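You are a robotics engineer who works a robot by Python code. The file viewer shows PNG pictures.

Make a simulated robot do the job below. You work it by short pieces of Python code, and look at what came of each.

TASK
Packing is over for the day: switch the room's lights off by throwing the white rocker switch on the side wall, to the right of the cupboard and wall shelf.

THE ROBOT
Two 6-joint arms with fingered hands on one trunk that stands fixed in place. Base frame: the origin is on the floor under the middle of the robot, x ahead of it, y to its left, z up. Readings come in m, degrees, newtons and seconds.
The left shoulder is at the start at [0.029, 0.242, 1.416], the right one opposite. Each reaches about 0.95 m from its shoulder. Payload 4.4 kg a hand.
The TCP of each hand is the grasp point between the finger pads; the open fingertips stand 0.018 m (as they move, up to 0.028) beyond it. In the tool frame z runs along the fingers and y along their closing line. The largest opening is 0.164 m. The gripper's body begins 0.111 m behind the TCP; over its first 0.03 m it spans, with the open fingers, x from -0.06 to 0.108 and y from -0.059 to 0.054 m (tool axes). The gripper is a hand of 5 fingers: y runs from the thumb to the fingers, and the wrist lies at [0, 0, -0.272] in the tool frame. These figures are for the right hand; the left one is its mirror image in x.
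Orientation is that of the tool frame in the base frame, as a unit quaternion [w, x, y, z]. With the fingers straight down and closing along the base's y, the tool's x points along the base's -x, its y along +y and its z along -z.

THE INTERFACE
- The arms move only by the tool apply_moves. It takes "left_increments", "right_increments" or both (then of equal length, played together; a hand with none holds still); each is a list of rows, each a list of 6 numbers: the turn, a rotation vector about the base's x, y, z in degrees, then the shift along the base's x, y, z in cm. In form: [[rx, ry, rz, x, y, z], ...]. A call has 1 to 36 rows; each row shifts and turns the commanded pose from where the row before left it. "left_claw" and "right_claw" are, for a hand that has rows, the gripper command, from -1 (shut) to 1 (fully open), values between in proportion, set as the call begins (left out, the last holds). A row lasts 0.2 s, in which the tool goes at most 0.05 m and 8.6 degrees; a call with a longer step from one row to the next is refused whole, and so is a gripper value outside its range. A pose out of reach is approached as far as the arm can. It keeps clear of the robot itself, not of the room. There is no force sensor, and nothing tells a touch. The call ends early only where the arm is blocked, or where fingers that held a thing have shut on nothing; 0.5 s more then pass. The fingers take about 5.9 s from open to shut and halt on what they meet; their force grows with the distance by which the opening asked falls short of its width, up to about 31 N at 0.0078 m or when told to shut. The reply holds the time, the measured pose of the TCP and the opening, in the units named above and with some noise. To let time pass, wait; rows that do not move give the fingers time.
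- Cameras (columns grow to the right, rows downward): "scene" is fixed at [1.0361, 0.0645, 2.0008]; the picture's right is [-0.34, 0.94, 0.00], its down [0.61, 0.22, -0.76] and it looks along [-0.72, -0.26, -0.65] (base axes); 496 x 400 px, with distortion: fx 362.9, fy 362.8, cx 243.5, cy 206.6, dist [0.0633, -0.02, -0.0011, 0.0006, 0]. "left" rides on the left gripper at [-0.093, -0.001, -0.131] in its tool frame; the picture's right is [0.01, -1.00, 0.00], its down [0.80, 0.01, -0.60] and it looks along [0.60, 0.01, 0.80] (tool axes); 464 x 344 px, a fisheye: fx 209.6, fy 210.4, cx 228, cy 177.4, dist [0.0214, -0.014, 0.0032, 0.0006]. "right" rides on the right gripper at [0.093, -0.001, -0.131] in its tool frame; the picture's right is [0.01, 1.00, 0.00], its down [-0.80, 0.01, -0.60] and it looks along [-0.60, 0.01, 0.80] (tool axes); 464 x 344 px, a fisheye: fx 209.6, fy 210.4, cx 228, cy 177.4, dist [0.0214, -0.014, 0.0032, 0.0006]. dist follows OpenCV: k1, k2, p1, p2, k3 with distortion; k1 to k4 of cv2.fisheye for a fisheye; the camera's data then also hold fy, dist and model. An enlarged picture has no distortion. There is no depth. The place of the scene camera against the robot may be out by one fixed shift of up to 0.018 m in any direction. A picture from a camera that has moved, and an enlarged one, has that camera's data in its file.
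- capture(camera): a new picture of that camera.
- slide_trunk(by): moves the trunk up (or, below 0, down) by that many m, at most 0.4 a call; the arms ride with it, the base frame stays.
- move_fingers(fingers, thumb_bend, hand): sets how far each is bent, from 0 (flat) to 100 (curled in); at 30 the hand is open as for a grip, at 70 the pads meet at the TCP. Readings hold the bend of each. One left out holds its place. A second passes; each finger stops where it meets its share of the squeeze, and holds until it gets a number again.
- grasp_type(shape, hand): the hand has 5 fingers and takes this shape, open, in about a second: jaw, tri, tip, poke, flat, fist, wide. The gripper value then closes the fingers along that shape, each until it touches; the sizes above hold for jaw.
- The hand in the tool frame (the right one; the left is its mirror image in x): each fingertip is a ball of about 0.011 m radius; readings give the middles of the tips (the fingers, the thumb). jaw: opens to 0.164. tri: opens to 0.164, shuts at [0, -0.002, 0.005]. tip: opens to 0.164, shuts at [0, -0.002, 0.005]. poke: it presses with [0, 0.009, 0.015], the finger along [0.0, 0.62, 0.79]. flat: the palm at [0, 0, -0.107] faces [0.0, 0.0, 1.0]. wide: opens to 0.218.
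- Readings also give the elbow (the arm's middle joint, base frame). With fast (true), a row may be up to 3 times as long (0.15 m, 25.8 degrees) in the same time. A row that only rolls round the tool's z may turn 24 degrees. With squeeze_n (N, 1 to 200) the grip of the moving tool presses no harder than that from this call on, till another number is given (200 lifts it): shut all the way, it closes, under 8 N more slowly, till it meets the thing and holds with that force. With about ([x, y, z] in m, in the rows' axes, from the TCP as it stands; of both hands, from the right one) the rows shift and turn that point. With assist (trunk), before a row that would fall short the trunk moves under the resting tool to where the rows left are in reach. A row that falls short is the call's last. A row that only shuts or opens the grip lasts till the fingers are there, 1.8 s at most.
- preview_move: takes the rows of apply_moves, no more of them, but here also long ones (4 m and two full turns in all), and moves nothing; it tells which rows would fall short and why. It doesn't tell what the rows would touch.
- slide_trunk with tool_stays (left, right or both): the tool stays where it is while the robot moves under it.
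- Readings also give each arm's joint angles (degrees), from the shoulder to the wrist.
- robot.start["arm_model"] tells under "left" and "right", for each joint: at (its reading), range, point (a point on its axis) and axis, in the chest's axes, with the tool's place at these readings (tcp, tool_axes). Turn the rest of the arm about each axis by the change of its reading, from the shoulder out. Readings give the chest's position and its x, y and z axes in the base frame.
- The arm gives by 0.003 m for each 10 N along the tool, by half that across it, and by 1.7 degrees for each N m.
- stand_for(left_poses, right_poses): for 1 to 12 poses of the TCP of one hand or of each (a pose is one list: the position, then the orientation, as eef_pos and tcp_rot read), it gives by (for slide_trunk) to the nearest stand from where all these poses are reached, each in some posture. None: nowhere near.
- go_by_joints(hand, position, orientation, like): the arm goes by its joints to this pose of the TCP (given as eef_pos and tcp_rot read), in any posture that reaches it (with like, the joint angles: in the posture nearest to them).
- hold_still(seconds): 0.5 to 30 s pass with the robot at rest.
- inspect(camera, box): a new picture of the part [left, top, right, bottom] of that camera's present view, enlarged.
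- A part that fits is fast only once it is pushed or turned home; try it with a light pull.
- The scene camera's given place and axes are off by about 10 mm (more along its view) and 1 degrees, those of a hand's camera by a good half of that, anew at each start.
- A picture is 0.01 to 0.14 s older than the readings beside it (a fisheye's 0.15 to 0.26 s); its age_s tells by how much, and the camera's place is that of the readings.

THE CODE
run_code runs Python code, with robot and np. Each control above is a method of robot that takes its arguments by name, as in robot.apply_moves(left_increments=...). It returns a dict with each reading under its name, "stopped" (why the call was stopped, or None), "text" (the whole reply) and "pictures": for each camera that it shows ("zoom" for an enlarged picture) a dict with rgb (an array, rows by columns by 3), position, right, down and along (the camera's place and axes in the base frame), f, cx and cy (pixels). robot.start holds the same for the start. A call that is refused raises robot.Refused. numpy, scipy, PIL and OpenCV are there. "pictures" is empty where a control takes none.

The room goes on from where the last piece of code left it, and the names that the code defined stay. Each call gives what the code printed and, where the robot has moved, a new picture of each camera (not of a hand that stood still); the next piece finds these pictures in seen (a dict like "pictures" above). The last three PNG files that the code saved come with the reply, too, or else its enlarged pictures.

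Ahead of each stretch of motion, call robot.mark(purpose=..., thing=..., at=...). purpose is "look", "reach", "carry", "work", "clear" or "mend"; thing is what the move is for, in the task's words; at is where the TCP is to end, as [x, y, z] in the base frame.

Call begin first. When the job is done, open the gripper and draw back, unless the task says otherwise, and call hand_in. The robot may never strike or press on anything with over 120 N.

Request:
begin()

```text
The code runs in /workdir/runs/start0.
t: 0.0
left_eef_pos: [0.2834, 0.3334, 1.2945]
left_tcp_rot: [-0.001, 0.0, 1.0, 0.001]
left_width: 0.1639
left_shape: jaw
left_bend: [30.0, 30.0]
left_fingertips: [[-0.0434, 0.0931, 0.0057], [-0.0143, 0.0925, 0.0055], [0.0139, 0.0929, 0.0055], [0.0426, 0.0927, 0.0063], [-0.0006, -0.0968, 0.0034]]
left_joint angles: [23.4, 110.9, 0.0, 137.0, -59.1, 90.1, -40.2]
left_elbow: [0.0476, 0.567, 1.5503]
right_eef_pos: [0.2445, -0.8669, 1.3096]
right_tcp_rot: [-0.001, -0.001, 1.0, 0.001]
right_width: 0.1639
right_shape: jaw
right_bend: [30.0, 30.0]
right_fingertips: [[0.0435, 0.0926, 0.007], [0.0143, 0.0928, 0.007], [-0.0138, 0.0929, 0.0071], [-0.0429, 0.0927, 0.0064], [-0.0002, -0.0957, 0.0038]]
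right_joint angles: [38.4, 94.4, 0.0, 26.0, -121.0, 111.6, 30.2]
right_elbow: [0.1101, -0.5828, 1.4791]
trunk travel left (down, up): [-0.666, 0.075]
chest position: [0.0047, -0.003, 1.4139]
chest axes: [[1.0, 0.0004, -0.0042], [-0.0004, 1.0, 0.0021], [0.0042, -0.0021, 1.0]]
at 0 s; pictures: scene, right, left
```

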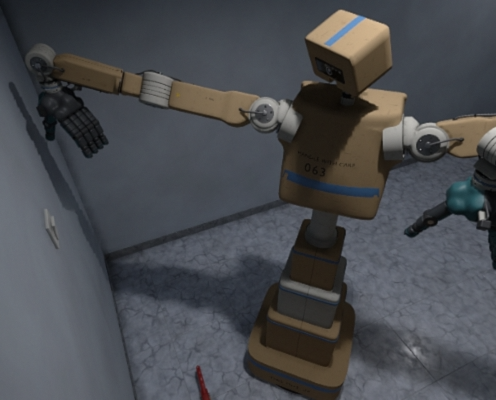

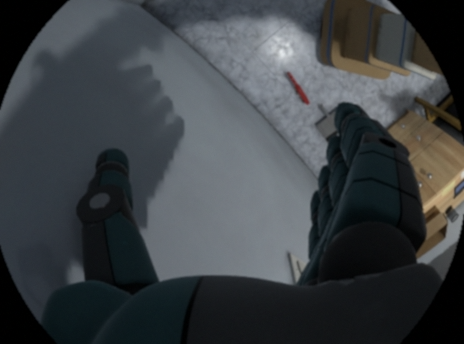

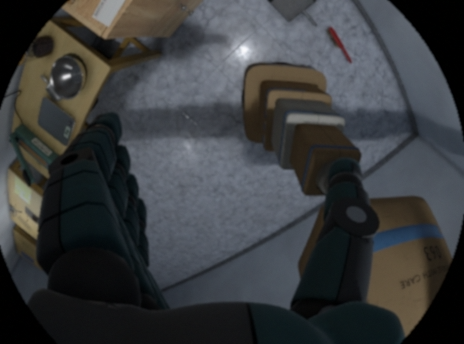

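```python
import json
print(robot.start.keys())
print(robot.start['arm_model'])
for k,v in robot.start['pictures'].items():
    print(k,{a:b for a,b in v.items() if a!='rgb'})
z=robot.inspect(camera='scene',box=[20,190,90,260])
print(z['text'])
z2=robot.inspect(camera='right',box=[250,220,340,310])
z3=robot.inspect(camera='scene',box=[0,20,200,300])
```

```text
dict_keys(['stopped', 'text', 't', 'left_eef_pos', 'left_tcp_rot', 'left_width', 'left_shape', 'left_bend', 'left_fingertips', 'left_joint angles', 'left_elbow', 'right_eef_pos', 'right_tcp_rot', 'right_width', 'right_shape', 'right_bend', 'right_fingertips', 'right_joint angles', 'right_elbow', 'trunk travel left (down, up)', 'chest position', 'chest axes', 'pictures', 'arm_model'])
{'left': {'at': [23.44, 110.85, 0.0, 136.97, -59.06, 90.14, -40.17], 'range': [[-66.0, 170.0], [-23.0, 147.0], [0.0, 0.0], [2.0, 144.0], [-164.0, 164.0], [-115.0, 115.0], [-172.0, 172.0]], 'point': [[0.0158, 0.1734, 0.0007], [0.0242, 0.2449, 0.0023], [0.0214, 0.3443, 0.0393], [0.0431, 0.5725, 0.1375], [0.1306, 0.5098, 0.1541], [0.2736, 0.3401, 0.1555], [0.274, 0.3401, 0.1005]], 'axis': [[0.0009, -0.956, -0.2935], [0.9164, -0.1167, 0.3829], [0.0, 0.0, 0.0], [0.3995, 0.3298, -0.8554], [-0.6447, 0.7645, -0.0063], [0.7644, 0.6447, 0.0045], [-0.0059, 0.0, 1.0]], 'slides': [False, False, False, False, False, False, False], 'tcp': [0.2753, 0.3401, -0.1165], 'tool_axes': [[-1.0, 0.0005, -0.0059], [0.0005, 1.0, 0.0], [0.0059, 0.0, -1.0]]}, 'right': {'at': [38.37, 94.35, 0.0, 25.97, -120.98, 111.57, 30.19], 'range': [[-66.0, 170.0], [-23.0, 147.0], [0.0, 0.0], [2.0, 144.0], [-164.0, 164.0], [-115.0, 115.0], [-172.0, 172.0]], 'point': [[0.0158, -0.1674, 0.0015], [0.029, -0.238, 0.006], [0.0435, -0.3423, 0.0192], [0.1017, -0.5798, 0.0683], [0.1306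, -0.682, 0.0924], [0.234, -0.8602, 0.175], [0.2343, -0.8603, 0.12]], 'axis': [[-0.0009, -0.9547, 0.2975], [-0.7823, -0.1847, -0.5949], [0.0, 0.0, 0.0], [-0.6076, 0.0153, 0.7941], [0.4662, -0.8026, 0.3722], [0.8641, 0.5034, 0.0032], [0.0052, -0.0026, -1.0]], 'slides': [False, False, False, False, False, False, False], 'tcp': [0.2355, -0.8609, -0.097], 'tool_axes': [[-1.0, -0.0005, -0.0052], [-0.0005, 1.0, -0.0026], [0.0052, -0.0026, -1.0]]}}
scene {'position': array([1.0361, 0.0645, 2.0008]), 'right': array([-0.3406,  0.9402,  0.    ]), 'down': array([ 0.6092,  0.2207, -0.7617]), 'along': array([-0.7162, -0.2595, -0.6479]), 'f': 362.9, 'cx': 243.5, 'cy': 206.6, 'fy': 362.8, 'dist': array([ 0.0633, -0.02  , -0.0011,  0.0006,  0.    ]), 'model': 'radial', 'age_s': 0.058}
right {'position': array([ 0.151 , -0.8683,  1.4418]), 'right': array([-0.0137,  0.9999,  0.0013]), 'down': array([0.802 , 0.0102, 0.5972]), 'along': array([ 0.5972,  0.0093, -0.8021]), 'f': 209.6, 'cx': 228.0, 'cy': 177.4, 'fy': 210.4, 'dist': array([ 0.0214, -0.014 ,  0.0032,  0.0006]), 'model': 'fisheye', 'age_s': 0.234}
left {'position': array([0.3758, 0.3335, 1.4268]), 'right': array([-0.0123, -0.9999, -0.003 ]), 'down': array([-0.7997,  0.0081,  0.6003]), 'along': array([-0.6003,  0.0098, -0.7998]), 'f': 209.6, 'cx': 228.0, 'cy': 177.4, 'fy': 210.4, 'dist': array([ 0.0214, -0.014 ,  0.0032,  0.0006]), 'model': 'fisheye', 'age_s': 0.165}
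5.69 times; it has an f, cx and cy of its own
at 0 s; pictures: 002_zoom.png, 003_zoom.png, 004_zoom.png
```

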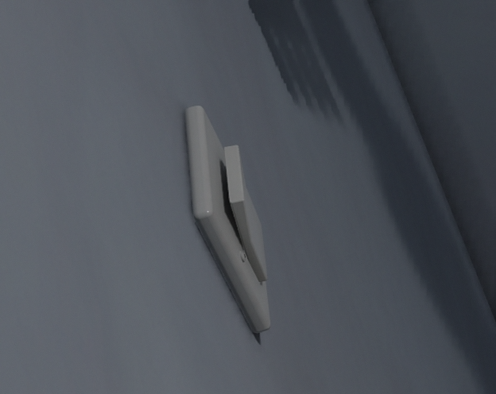

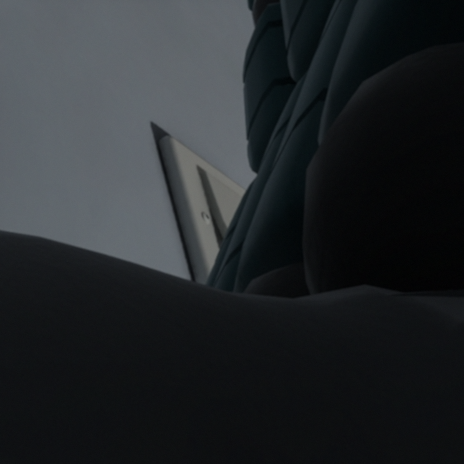

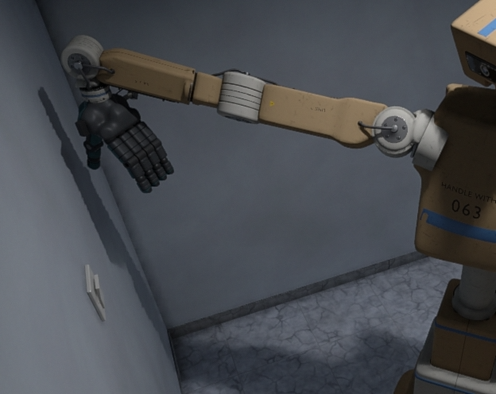

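```python
import cv2
from PIL import Image
def ray(p,u,v):
    f=p['f']; fy=p.get('fy',f)
    K=np.array([[f,0,p['cx']],[0,fy,p['cy']],[0,0,1.]])
    pt=np.array([[[u,v]]],float)
    m=p.get('model')
    if m=='fisheye': x,y=cv2.fisheye.undistortPoints(pt,K,np.array(p['dist']))[0,0]
    elif m=='radial': x,y=cv2.undistortPoints(pt,K,np.array(p['dist']))[0,0]
    else: x,y=(u-p['cx'])/f,(v-p['cy'])/fy
    d=x*np.array(p['right'])+y*np.array(p['down'])+np.array(p['along'])
    return np.array(p['position']),d/np.linalg.norm(d)
def floor(p,u,v,z=0):
    o,d=ray(p,u,v); return o+d*(z-o[2])/d[2]
def save(p,name,s=2,g=1.0):
    a=p['rgb'].astype(float)/255
    a=(np.clip(a*g,0,1)*255).astype('uint8')
    im=Image.fromarray(a); im.resize((im.width*s,im.height*s),Image.BICUBIC).save(name)
S=robot.start['pictures']
save(S['scene'],'a.png',3,1.6); save(S['right'],'b.png',3,1.6); save(S['left'],'c.png',3,1.6)
for zz in (z,z2,z3): print({a:b for a,b in zz['pictures']['zoom'].items() if a!='rgb'})
```

```text
{'position': array([1.0361, 0.0645, 2.0008]), 'right': array([-0.3406,  0.9402,  0.    ]), 'down': array([ 0.6092,  0.2207, -0.7617]), 'along': array([-0.7162, -0.2595, -0.6479]), 'f': 2064.8, 'cx': 1303.5, 'cy': 93.2, 'age_s': 0.058}
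{'position': array([ 0.151 , -0.8683,  1.4418]), 'right': array([-0.0137,  0.9999,  0.0013]), 'down': array([0.802 , 0.0102, 0.5972]), 'along': array([ 0.5972,  0.0093, -0.8021]), 'f': 761.6, 'cx': -72.1, 'cy': -157.0, 'age_s': 0.234}
{'position': array([1.0361, 0.0645, 2.0008]), 'right': array([-0.3406,  0.9402,  0.    ]), 'down': array([ 0.6092,  0.2207, -0.7617]), 'along': array([-0.7162, -0.2595, -0.6479]), 'f': 517.2, 'cx': 364.6, 'cy': 261.5, 'age_s': 0.058}
at 0 s; pictures: a.png, b.png, c.png
```

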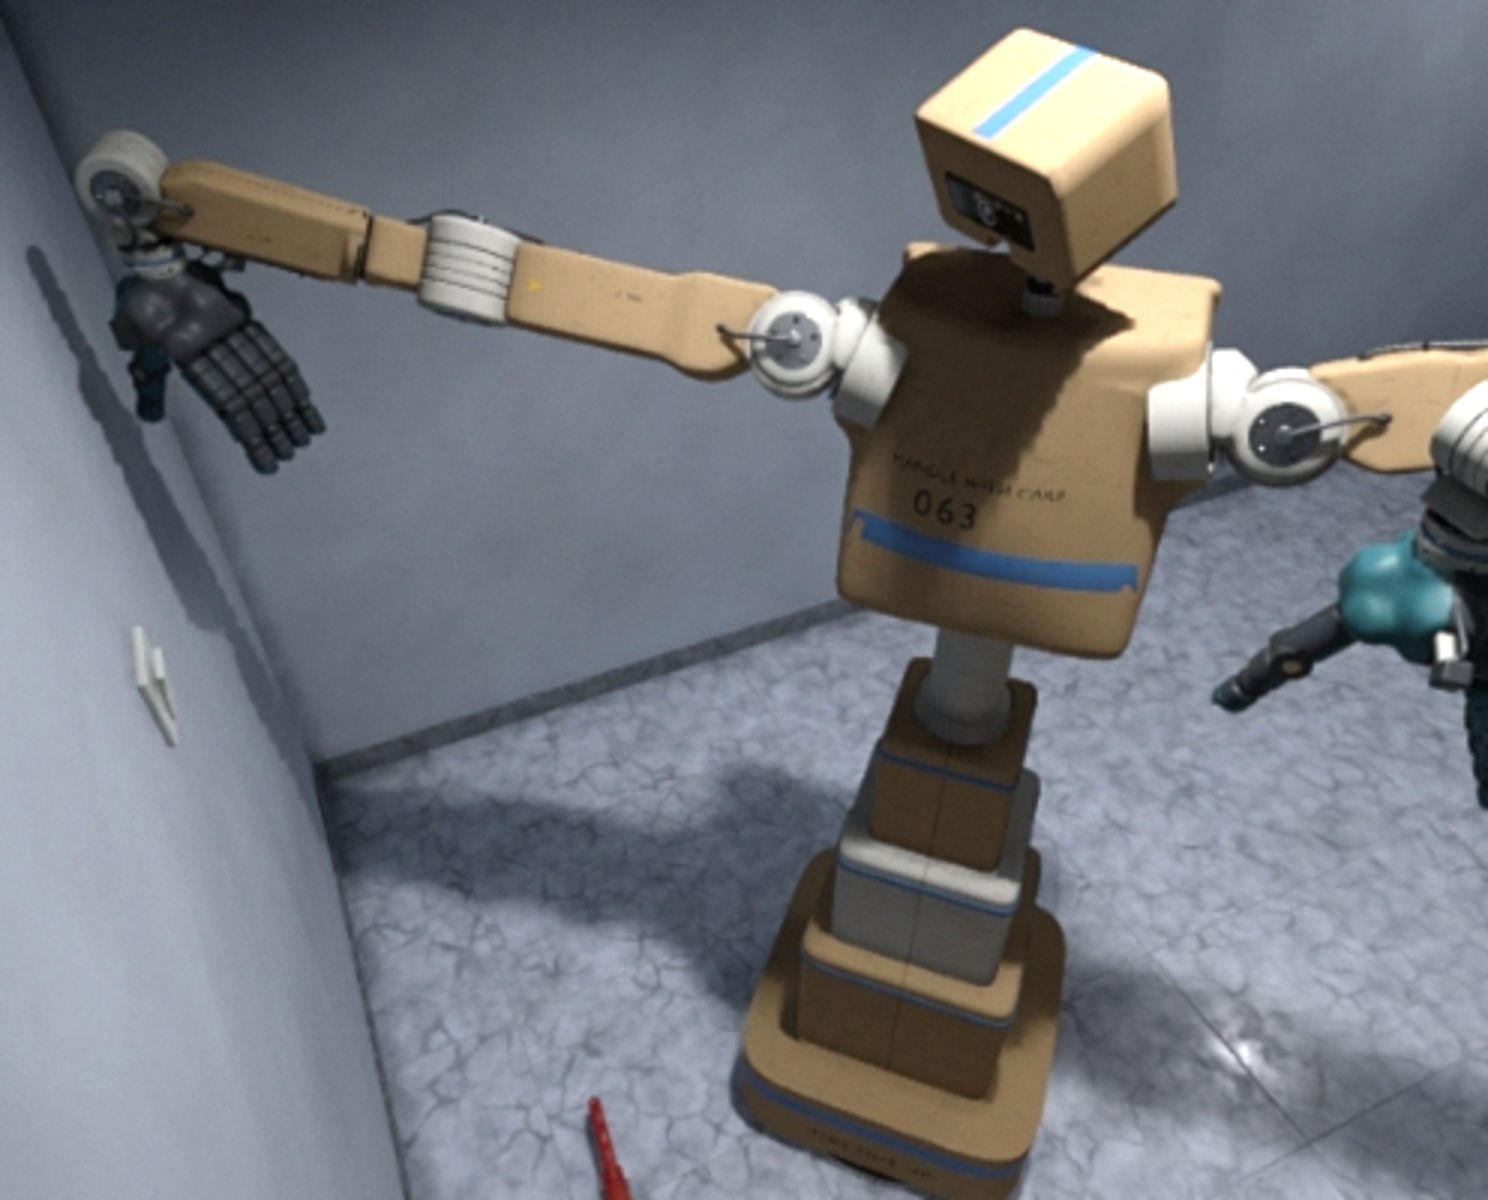

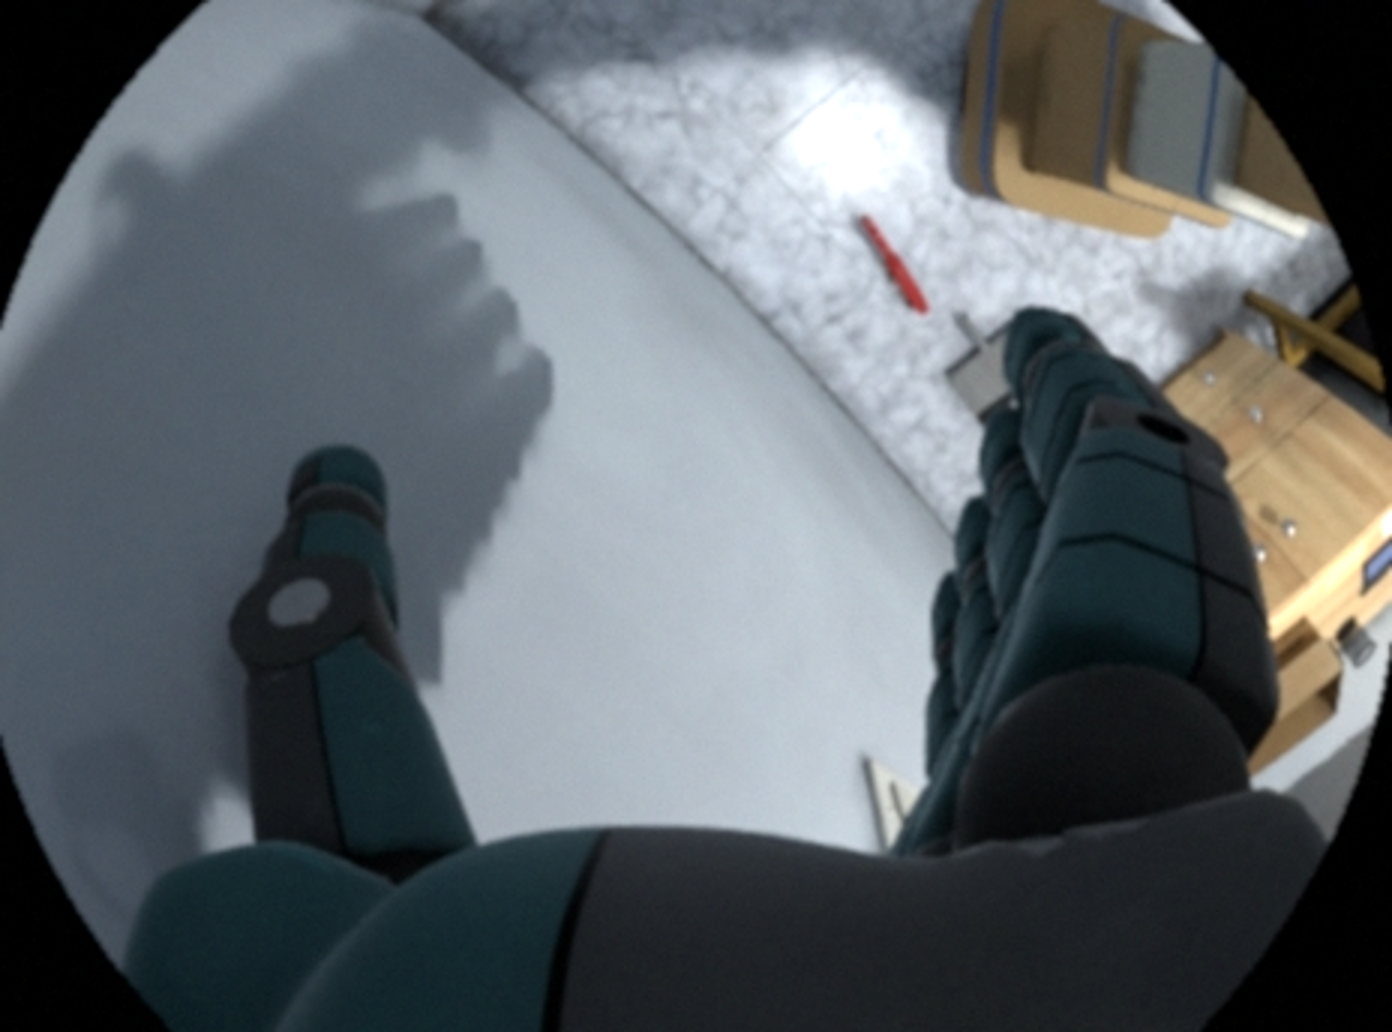

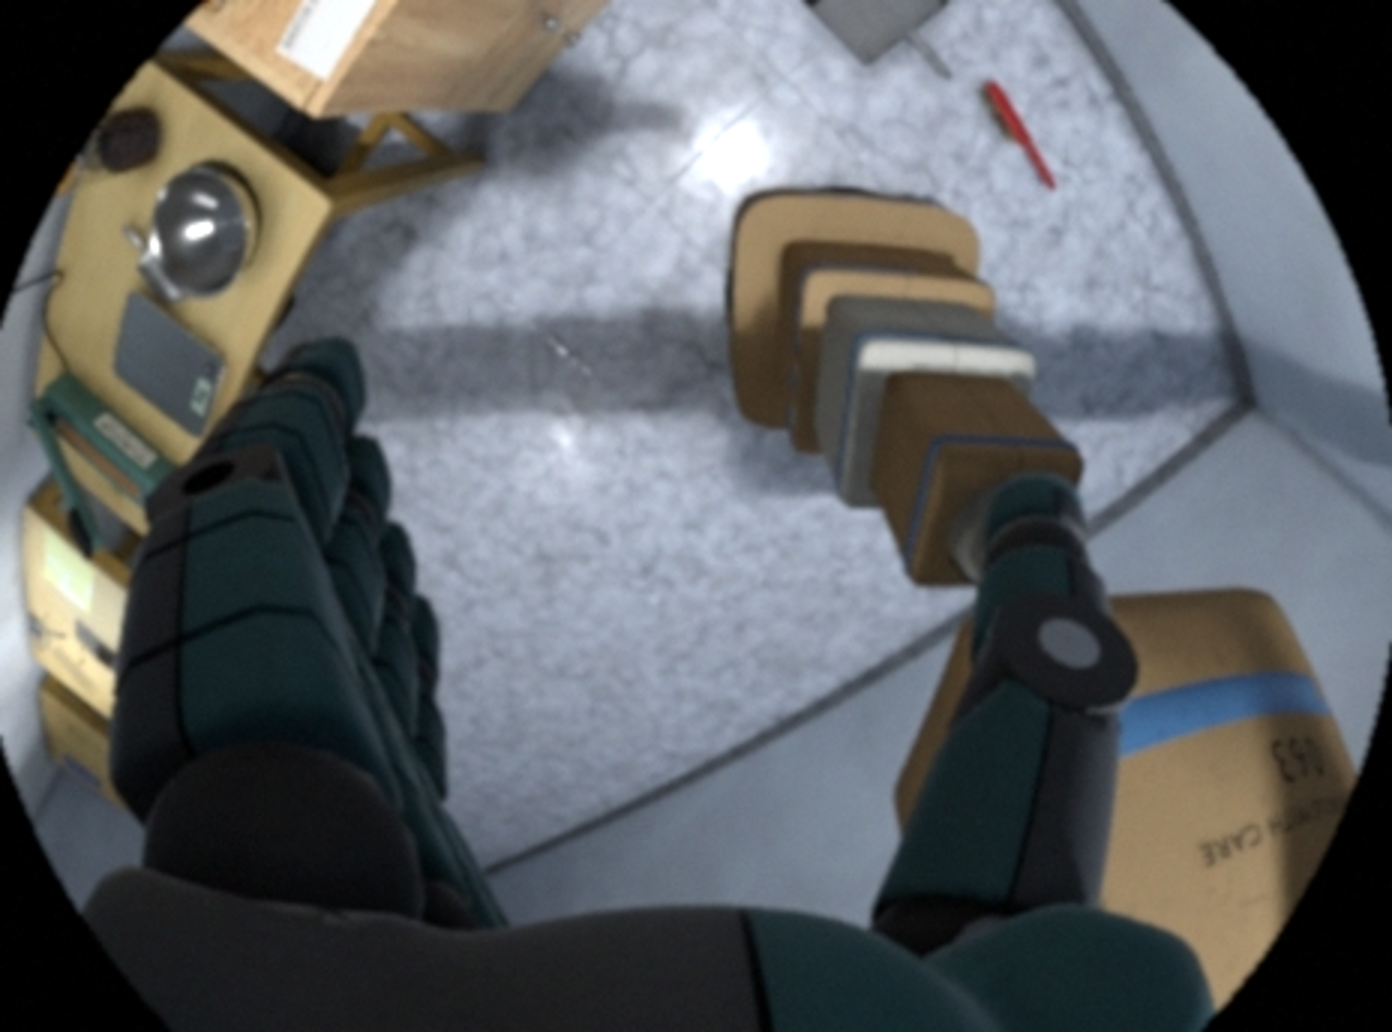

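```python
def P(u,v,s=3): return ((u+.5)/s-.5,(v+.5)/s-.5)
for nm,pts in (('scene',[(322,790),(345,900),(375,1040),(408,1195)]),('right',[(430,22),(530,102),(700,258),(830,392),(945,528)]),('left',[(1055,5),(1150,190),(1205,320),(1237,400)])):
    F=np.array([floor(S[nm],*P(*p)) for p in pts]); print(nm,F.round(3)); d=F[-1]-F[0]; print(np.degrees(np.arctan2(d[1],d[0])))
print('back wall')
for nm,pts in (('scene',[(330,782),(600,690),(850,612)]),('left',[(1237,400),(1090,520),(950,618),(490,865)])):
    F=np.array([floor(S[nm],*P(*p)) for p in pts]); print(nm,F.round(3)); d=F[-1]-F[0]; print(np.degrees(np.arctan2(d[1],d[0])))
def tri(rs):
    A=np.zeros((3,3));b=np.zeros(3)
    for o,d in rs:
        M=np.eye(3)-np.outer(d,d);A+=M;b+=M@o
    x=np.linalg.solve(A,b)
    return x,[float(np.linalg.norm(np.cross(x-o,d))) for o,d in rs]
Z=z['pictures']['zoom'];Z2=z2['pictures']['zoom']
print(tri([ray(Z,268,328),ray(Z2,168,137)]))
print(tri([ray(Z,260,344),ray(Z2,150,121)]))
print(tri([ray(Z,267,279),ray(Z2,205,168)]))
save(Z,'a.png',3,1.8);save(Z2,'b.png',3,1.8)
```

```text
scene [[-0.258 -1.441  0.   ]
 [-0.014 -1.205  0.   ]
 [ 0.237 -0.959  0.   ]
 [ 0.459 -0.741  0.   ]]
44.335585637972436
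right [[-0.136 -1.42   0.   ]
 [ 0.083 -1.199  0.   ]
 [ 0.451 -0.828  0.   ]
 [ 0.778 -0.492  0.   ]
 [ 1.195 -0.071 -0.   ]]
45.3842059721366
left [[ 0.766 -0.493  0.   ]
 [ 0.37  -0.833  0.   ]
 [ 0.052 -1.151  0.   ]
 [-0.182 -1.421  0.   ]]
-135.62470116824355
back wall
scene [[-0.286 -1.439  0.   ]
 [-0.793 -0.967  0.   ]
 [-1.328 -0.431  0.   ]]
135.95884925343992
left [[-0.182 -1.421  0.   ]
 [-0.655 -0.95   0.   ]
 [-1.061 -0.541  0.   ]
 [-3.107  1.524  0.   ]]
134.79898998491066
(array([ 0.51982488, -0.72141217,  1.19876763]), [0.013339423693116205, 0.013339423693116139])
(array([ 0.52301447, -0.72819037,  1.18709099]), [0.013026434493044733, 0.01302643449304493])
(array([ 0.5083992 , -0.71511116,  1.22632834]), [0.009107836728360857, 0.00910783672836104])
at 0 s; pictures: a.png, b.png
```

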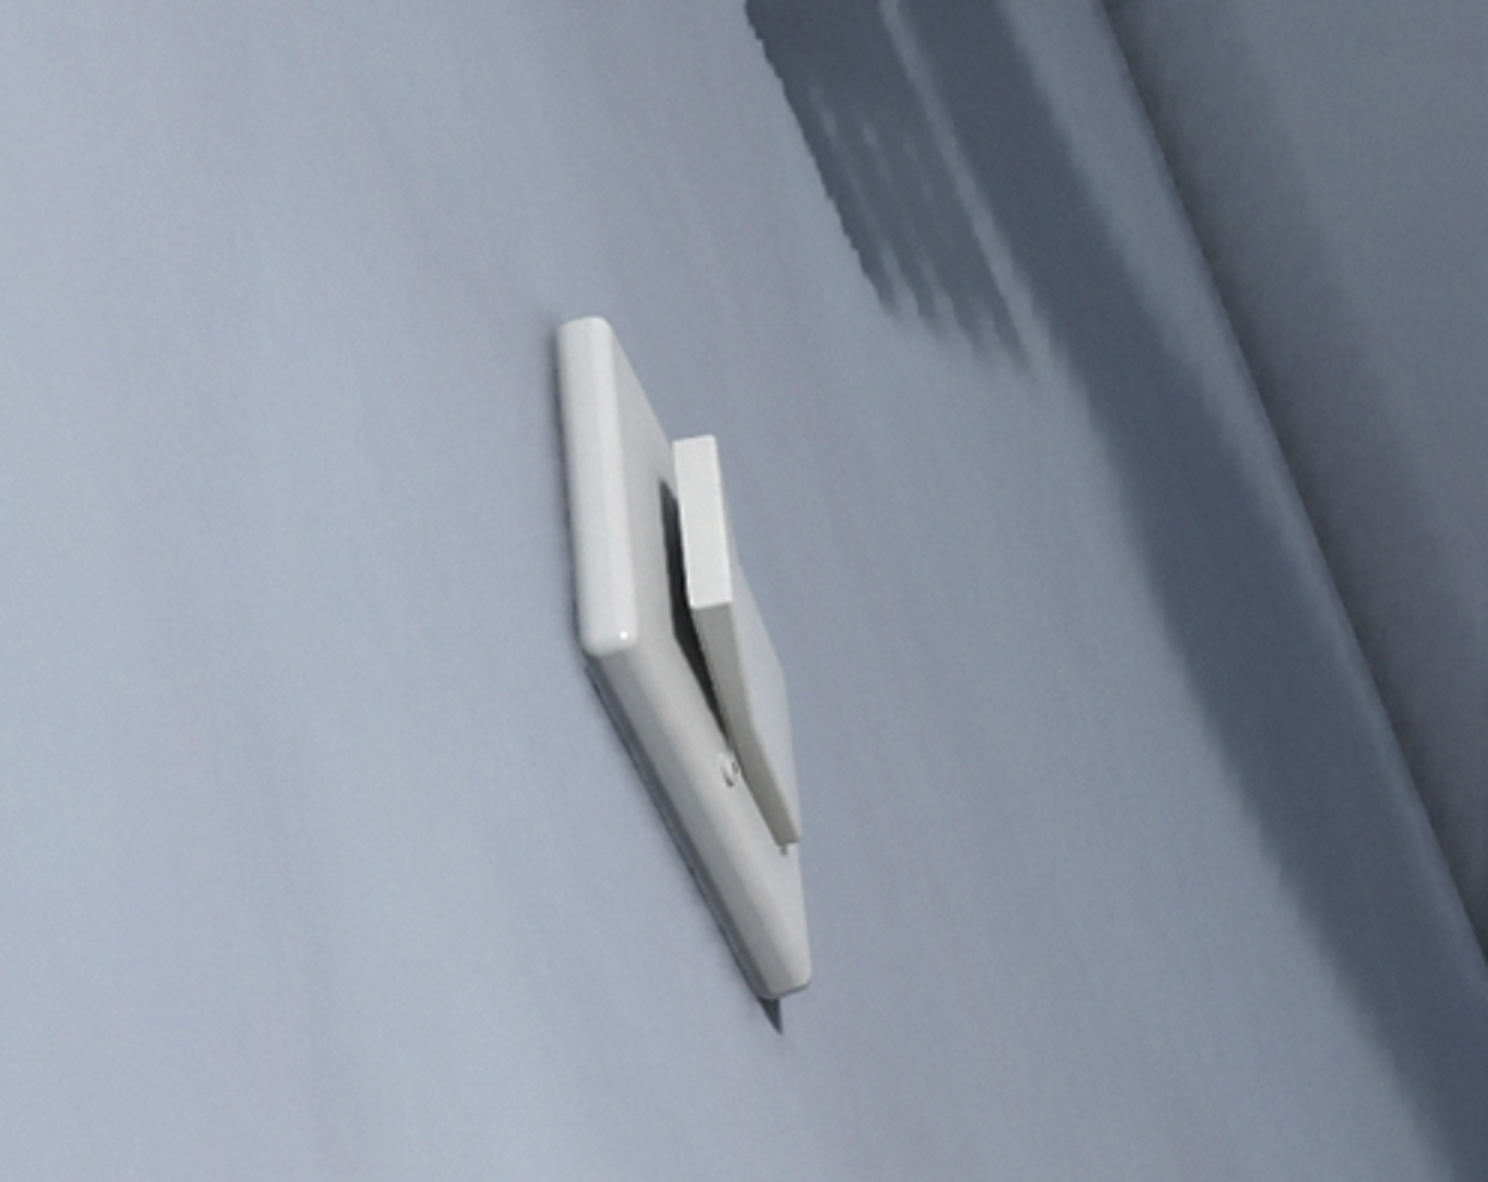

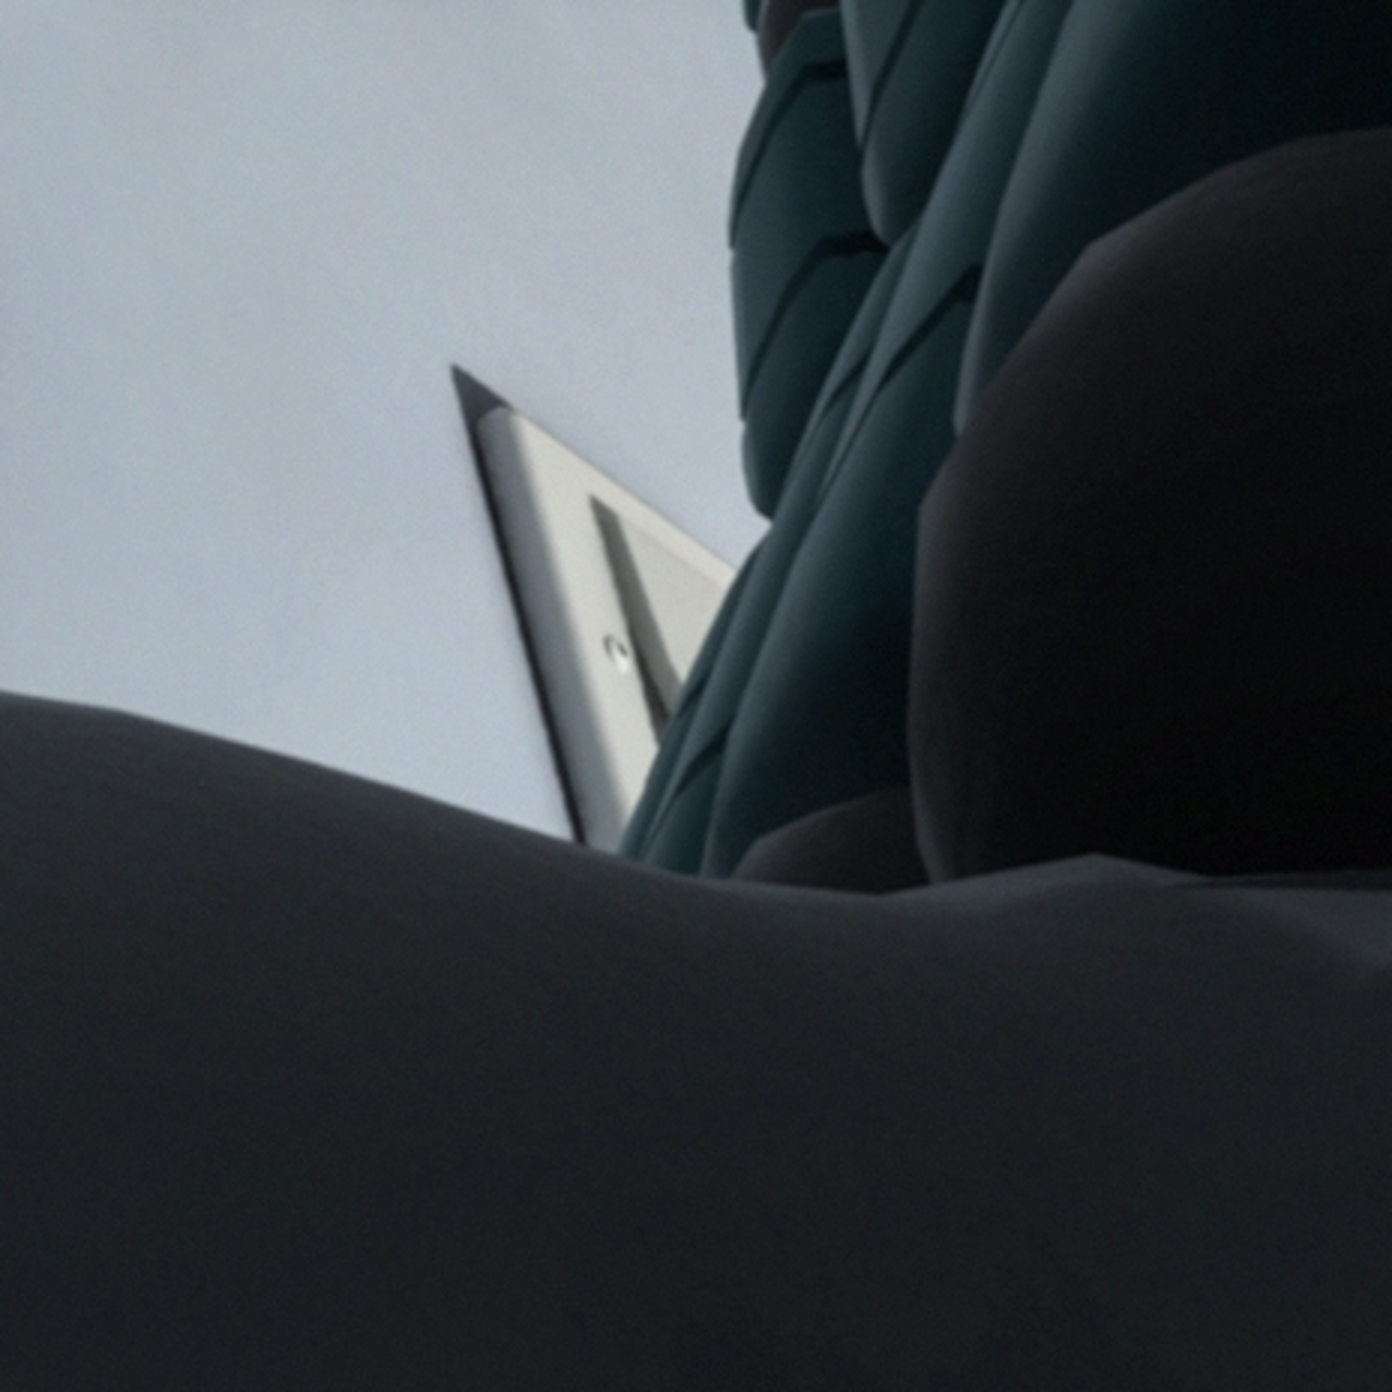

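```python
from scipy.spatial.transform import Rotation as R
from scipy.optimize import least_squares
def Rq(q): return R.from_quat([q[1],q[2],q[3],q[0]])
def proj(p,X):
    X=np.atleast_2d(X)-np.array(p['position'])
    c=np.stack([X@np.array(p['right']),X@np.array(p['down']),X@np.array(p['along'])],1)
    K=np.array([[p['f'],0,p['cx']],[0,p.get('fy',p['f']),p['cy']],[0,0,1.]])
    m=p.get('model')
    if m=='fisheye': return cv2.fisheye.projectPoints(c[None],np.zeros(3),np.zeros(3),K,np.array(p['dist']))[0][0]
    return cv2.projectPoints(c,np.zeros(3),np.zeros(3),K,np.array(p['dist']) if m else np.zeros(5))[0][:,0]
st=robot.start
tips=np.array(st['right_eef_pos'])+Rq(st['right_tcp_rot']).apply(np.array(st['right_fingertips']))
H=robot.inspect(camera='scene',box=[30,95,120,168])['pictures']['zoom']
def overlay(p,X,name,s=3,g=1.8,rad=None):
    a=np.clip(p['rgb'].astype(float)*g,0,255).astype('uint8'); a=cv2.resize(a,None,fx=s,fy=s,interpolation=cv2.INTER_CUBIC)
    for x,(u,v) in zip(np.atleast_2d(X),proj(p,X)):
        r=3 if rad is None else int(rad*p['f']/((x-p['position'])@p['along'])*s)
        cv2.circle(a,(int((u+.5)*s),int((v+.5)*s)),r,(255,0,0),1)
    Image.fromarray(a).save(name)
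overlay(H,tips,'a.png',rad=0.011,g=2.2)
n=np.array([1,-1,0])/2**.5; t=np.array([1,1,0])/2**.5; up=np.array([0,0,1.])
B=np.stack([n,t,up])
def onwall(p,uv,d):
    o,r=ray(p,*uv); return B@(o+r*(d-o@n)/(r@n))
for d in (0.88,0.89,0.90,0.91):
    print(d)
    print(' scene plate',[onwall(Z,P(*q),d).round(3) for q in [(607,318),(637,645),(811,988)]])
    print(' right plate',[onwall(Z2,P(*q),d).round(3) for q in [(508,408),(618,652),(590,494)]])
```

```text
0.88
 scene plate [array([ 0.88 , -0.31 ,  1.223]), array([ 0.88 , -0.209,  1.224]), array([ 0.88 , -0.218,  1.124])]
 right plate [array([ 0.88 , -0.164,  1.216]), array([ 0.88 , -0.149,  1.253]), array([ 0.88 , -0.142,  1.223])]
0.89
 scene plate [array([ 0.89 , -0.366,  1.183]), array([ 0.89 , -0.26 ,  1.183]), array([ 0.89 , -0.27 ,  1.079])]
 right plate [array([ 0.89 , -0.143,  1.202]), array([ 0.89 , -0.127,  1.241]), array([ 0.89 , -0.119,  1.209])]
0.9
 scene plate [array([ 0.9  , -0.422,  1.142]), array([ 0.9  , -0.311,  1.143]), array([ 0.9  , -0.321,  1.033])]
 right plate [array([ 0.9  , -0.121,  1.188]), array([ 0.9  , -0.104,  1.23 ]), array([ 0.9  , -0.096,  1.195])]
0.91
 scene plate [array([ 0.91 , -0.479,  1.102]), array([ 0.91 , -0.362,  1.103]), array([ 0.91 , -0.373,  0.988])]
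 right plate [array([ 0.91 , -0.099,  1.174]), array([ 0.91 , -0.082,  1.218]), array([ 0.91 , -0.073,  1.181])]
at 0 s; pictures: a.png
```

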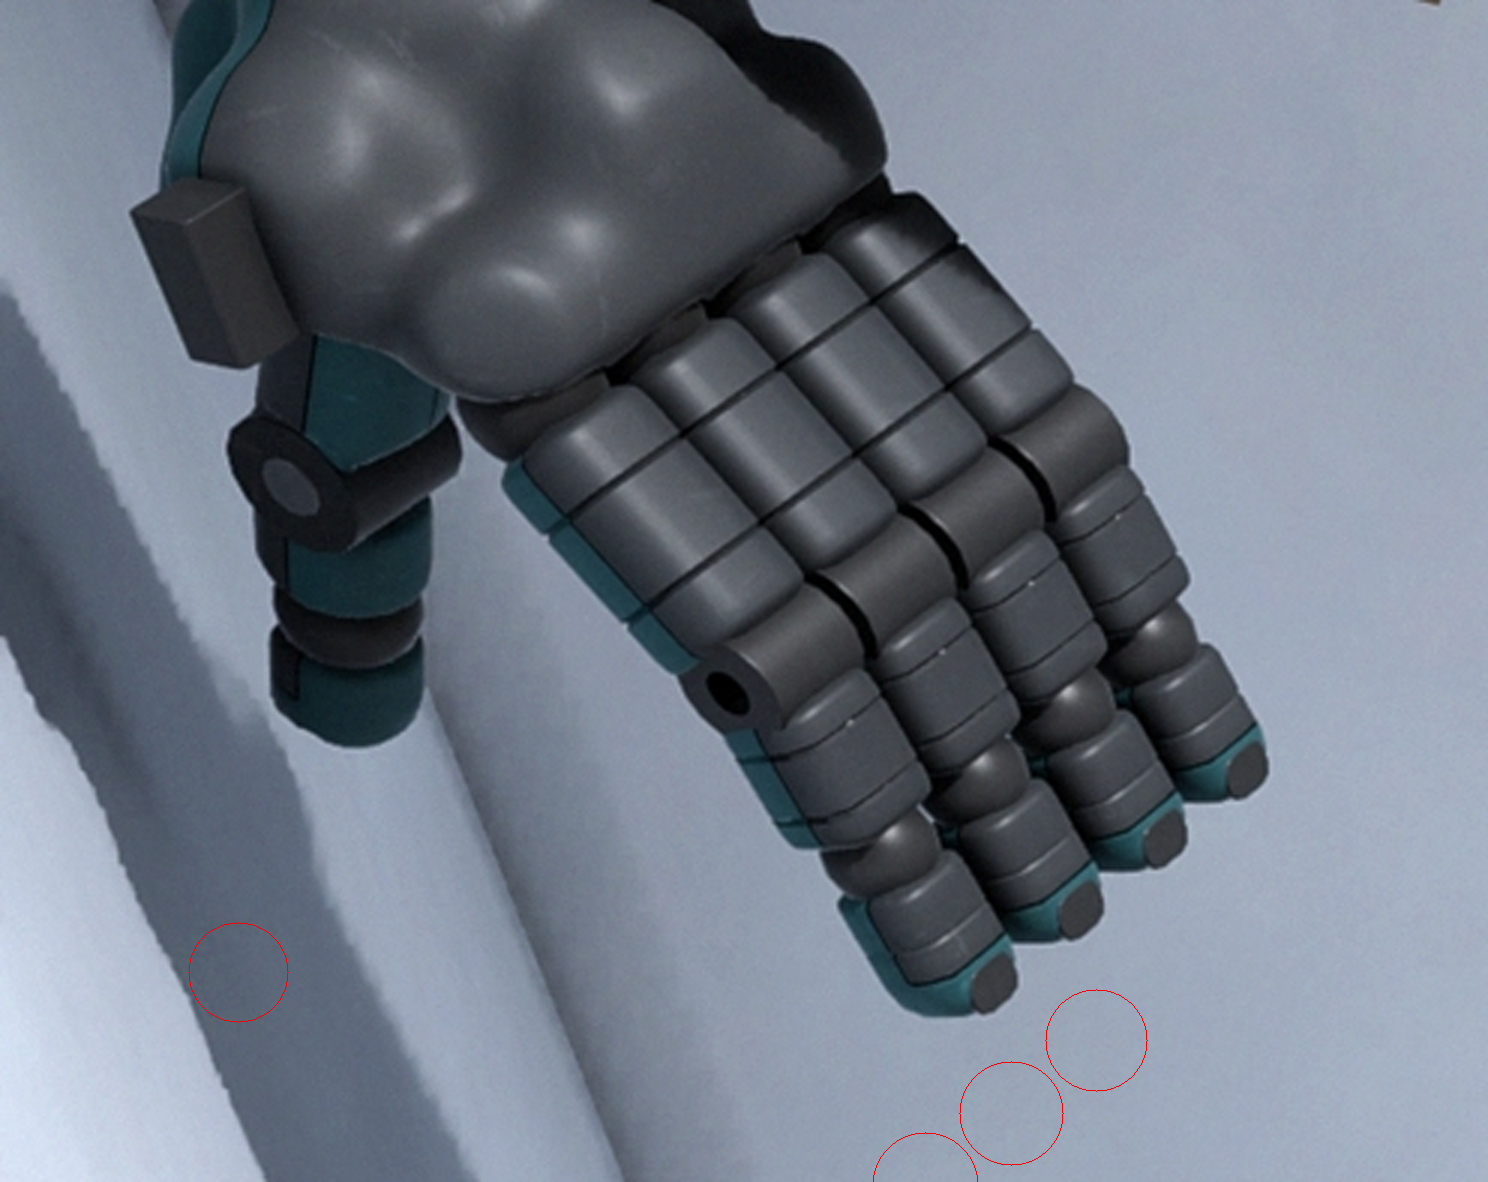

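```python
ltips=np.array(st['left_eef_pos'])+Rq(st['left_tcp_rot']).apply(np.array(st['left_fingertips']))
HL=robot.inspect(camera='scene',box=[390,180,490,260])['pictures']['zoom']
overlay(HL,ltips,'a.png',rad=0.011,g=2.2)
overlay(S['right'],tips,'b.png',rad=0.011,g=2.2)
Cax=np.array(st['chest axes']); Cp=np.array(st['chest position'])
am=st['arm_model']
JP=np.vstack([Cp+np.array(am[s]['point'])@Cax for s in ('left','right')])
overlay(S['scene'],JP,'c.png',g=1.6)
```

```text
at 0 s; pictures: a.png, b.png, c.png
```

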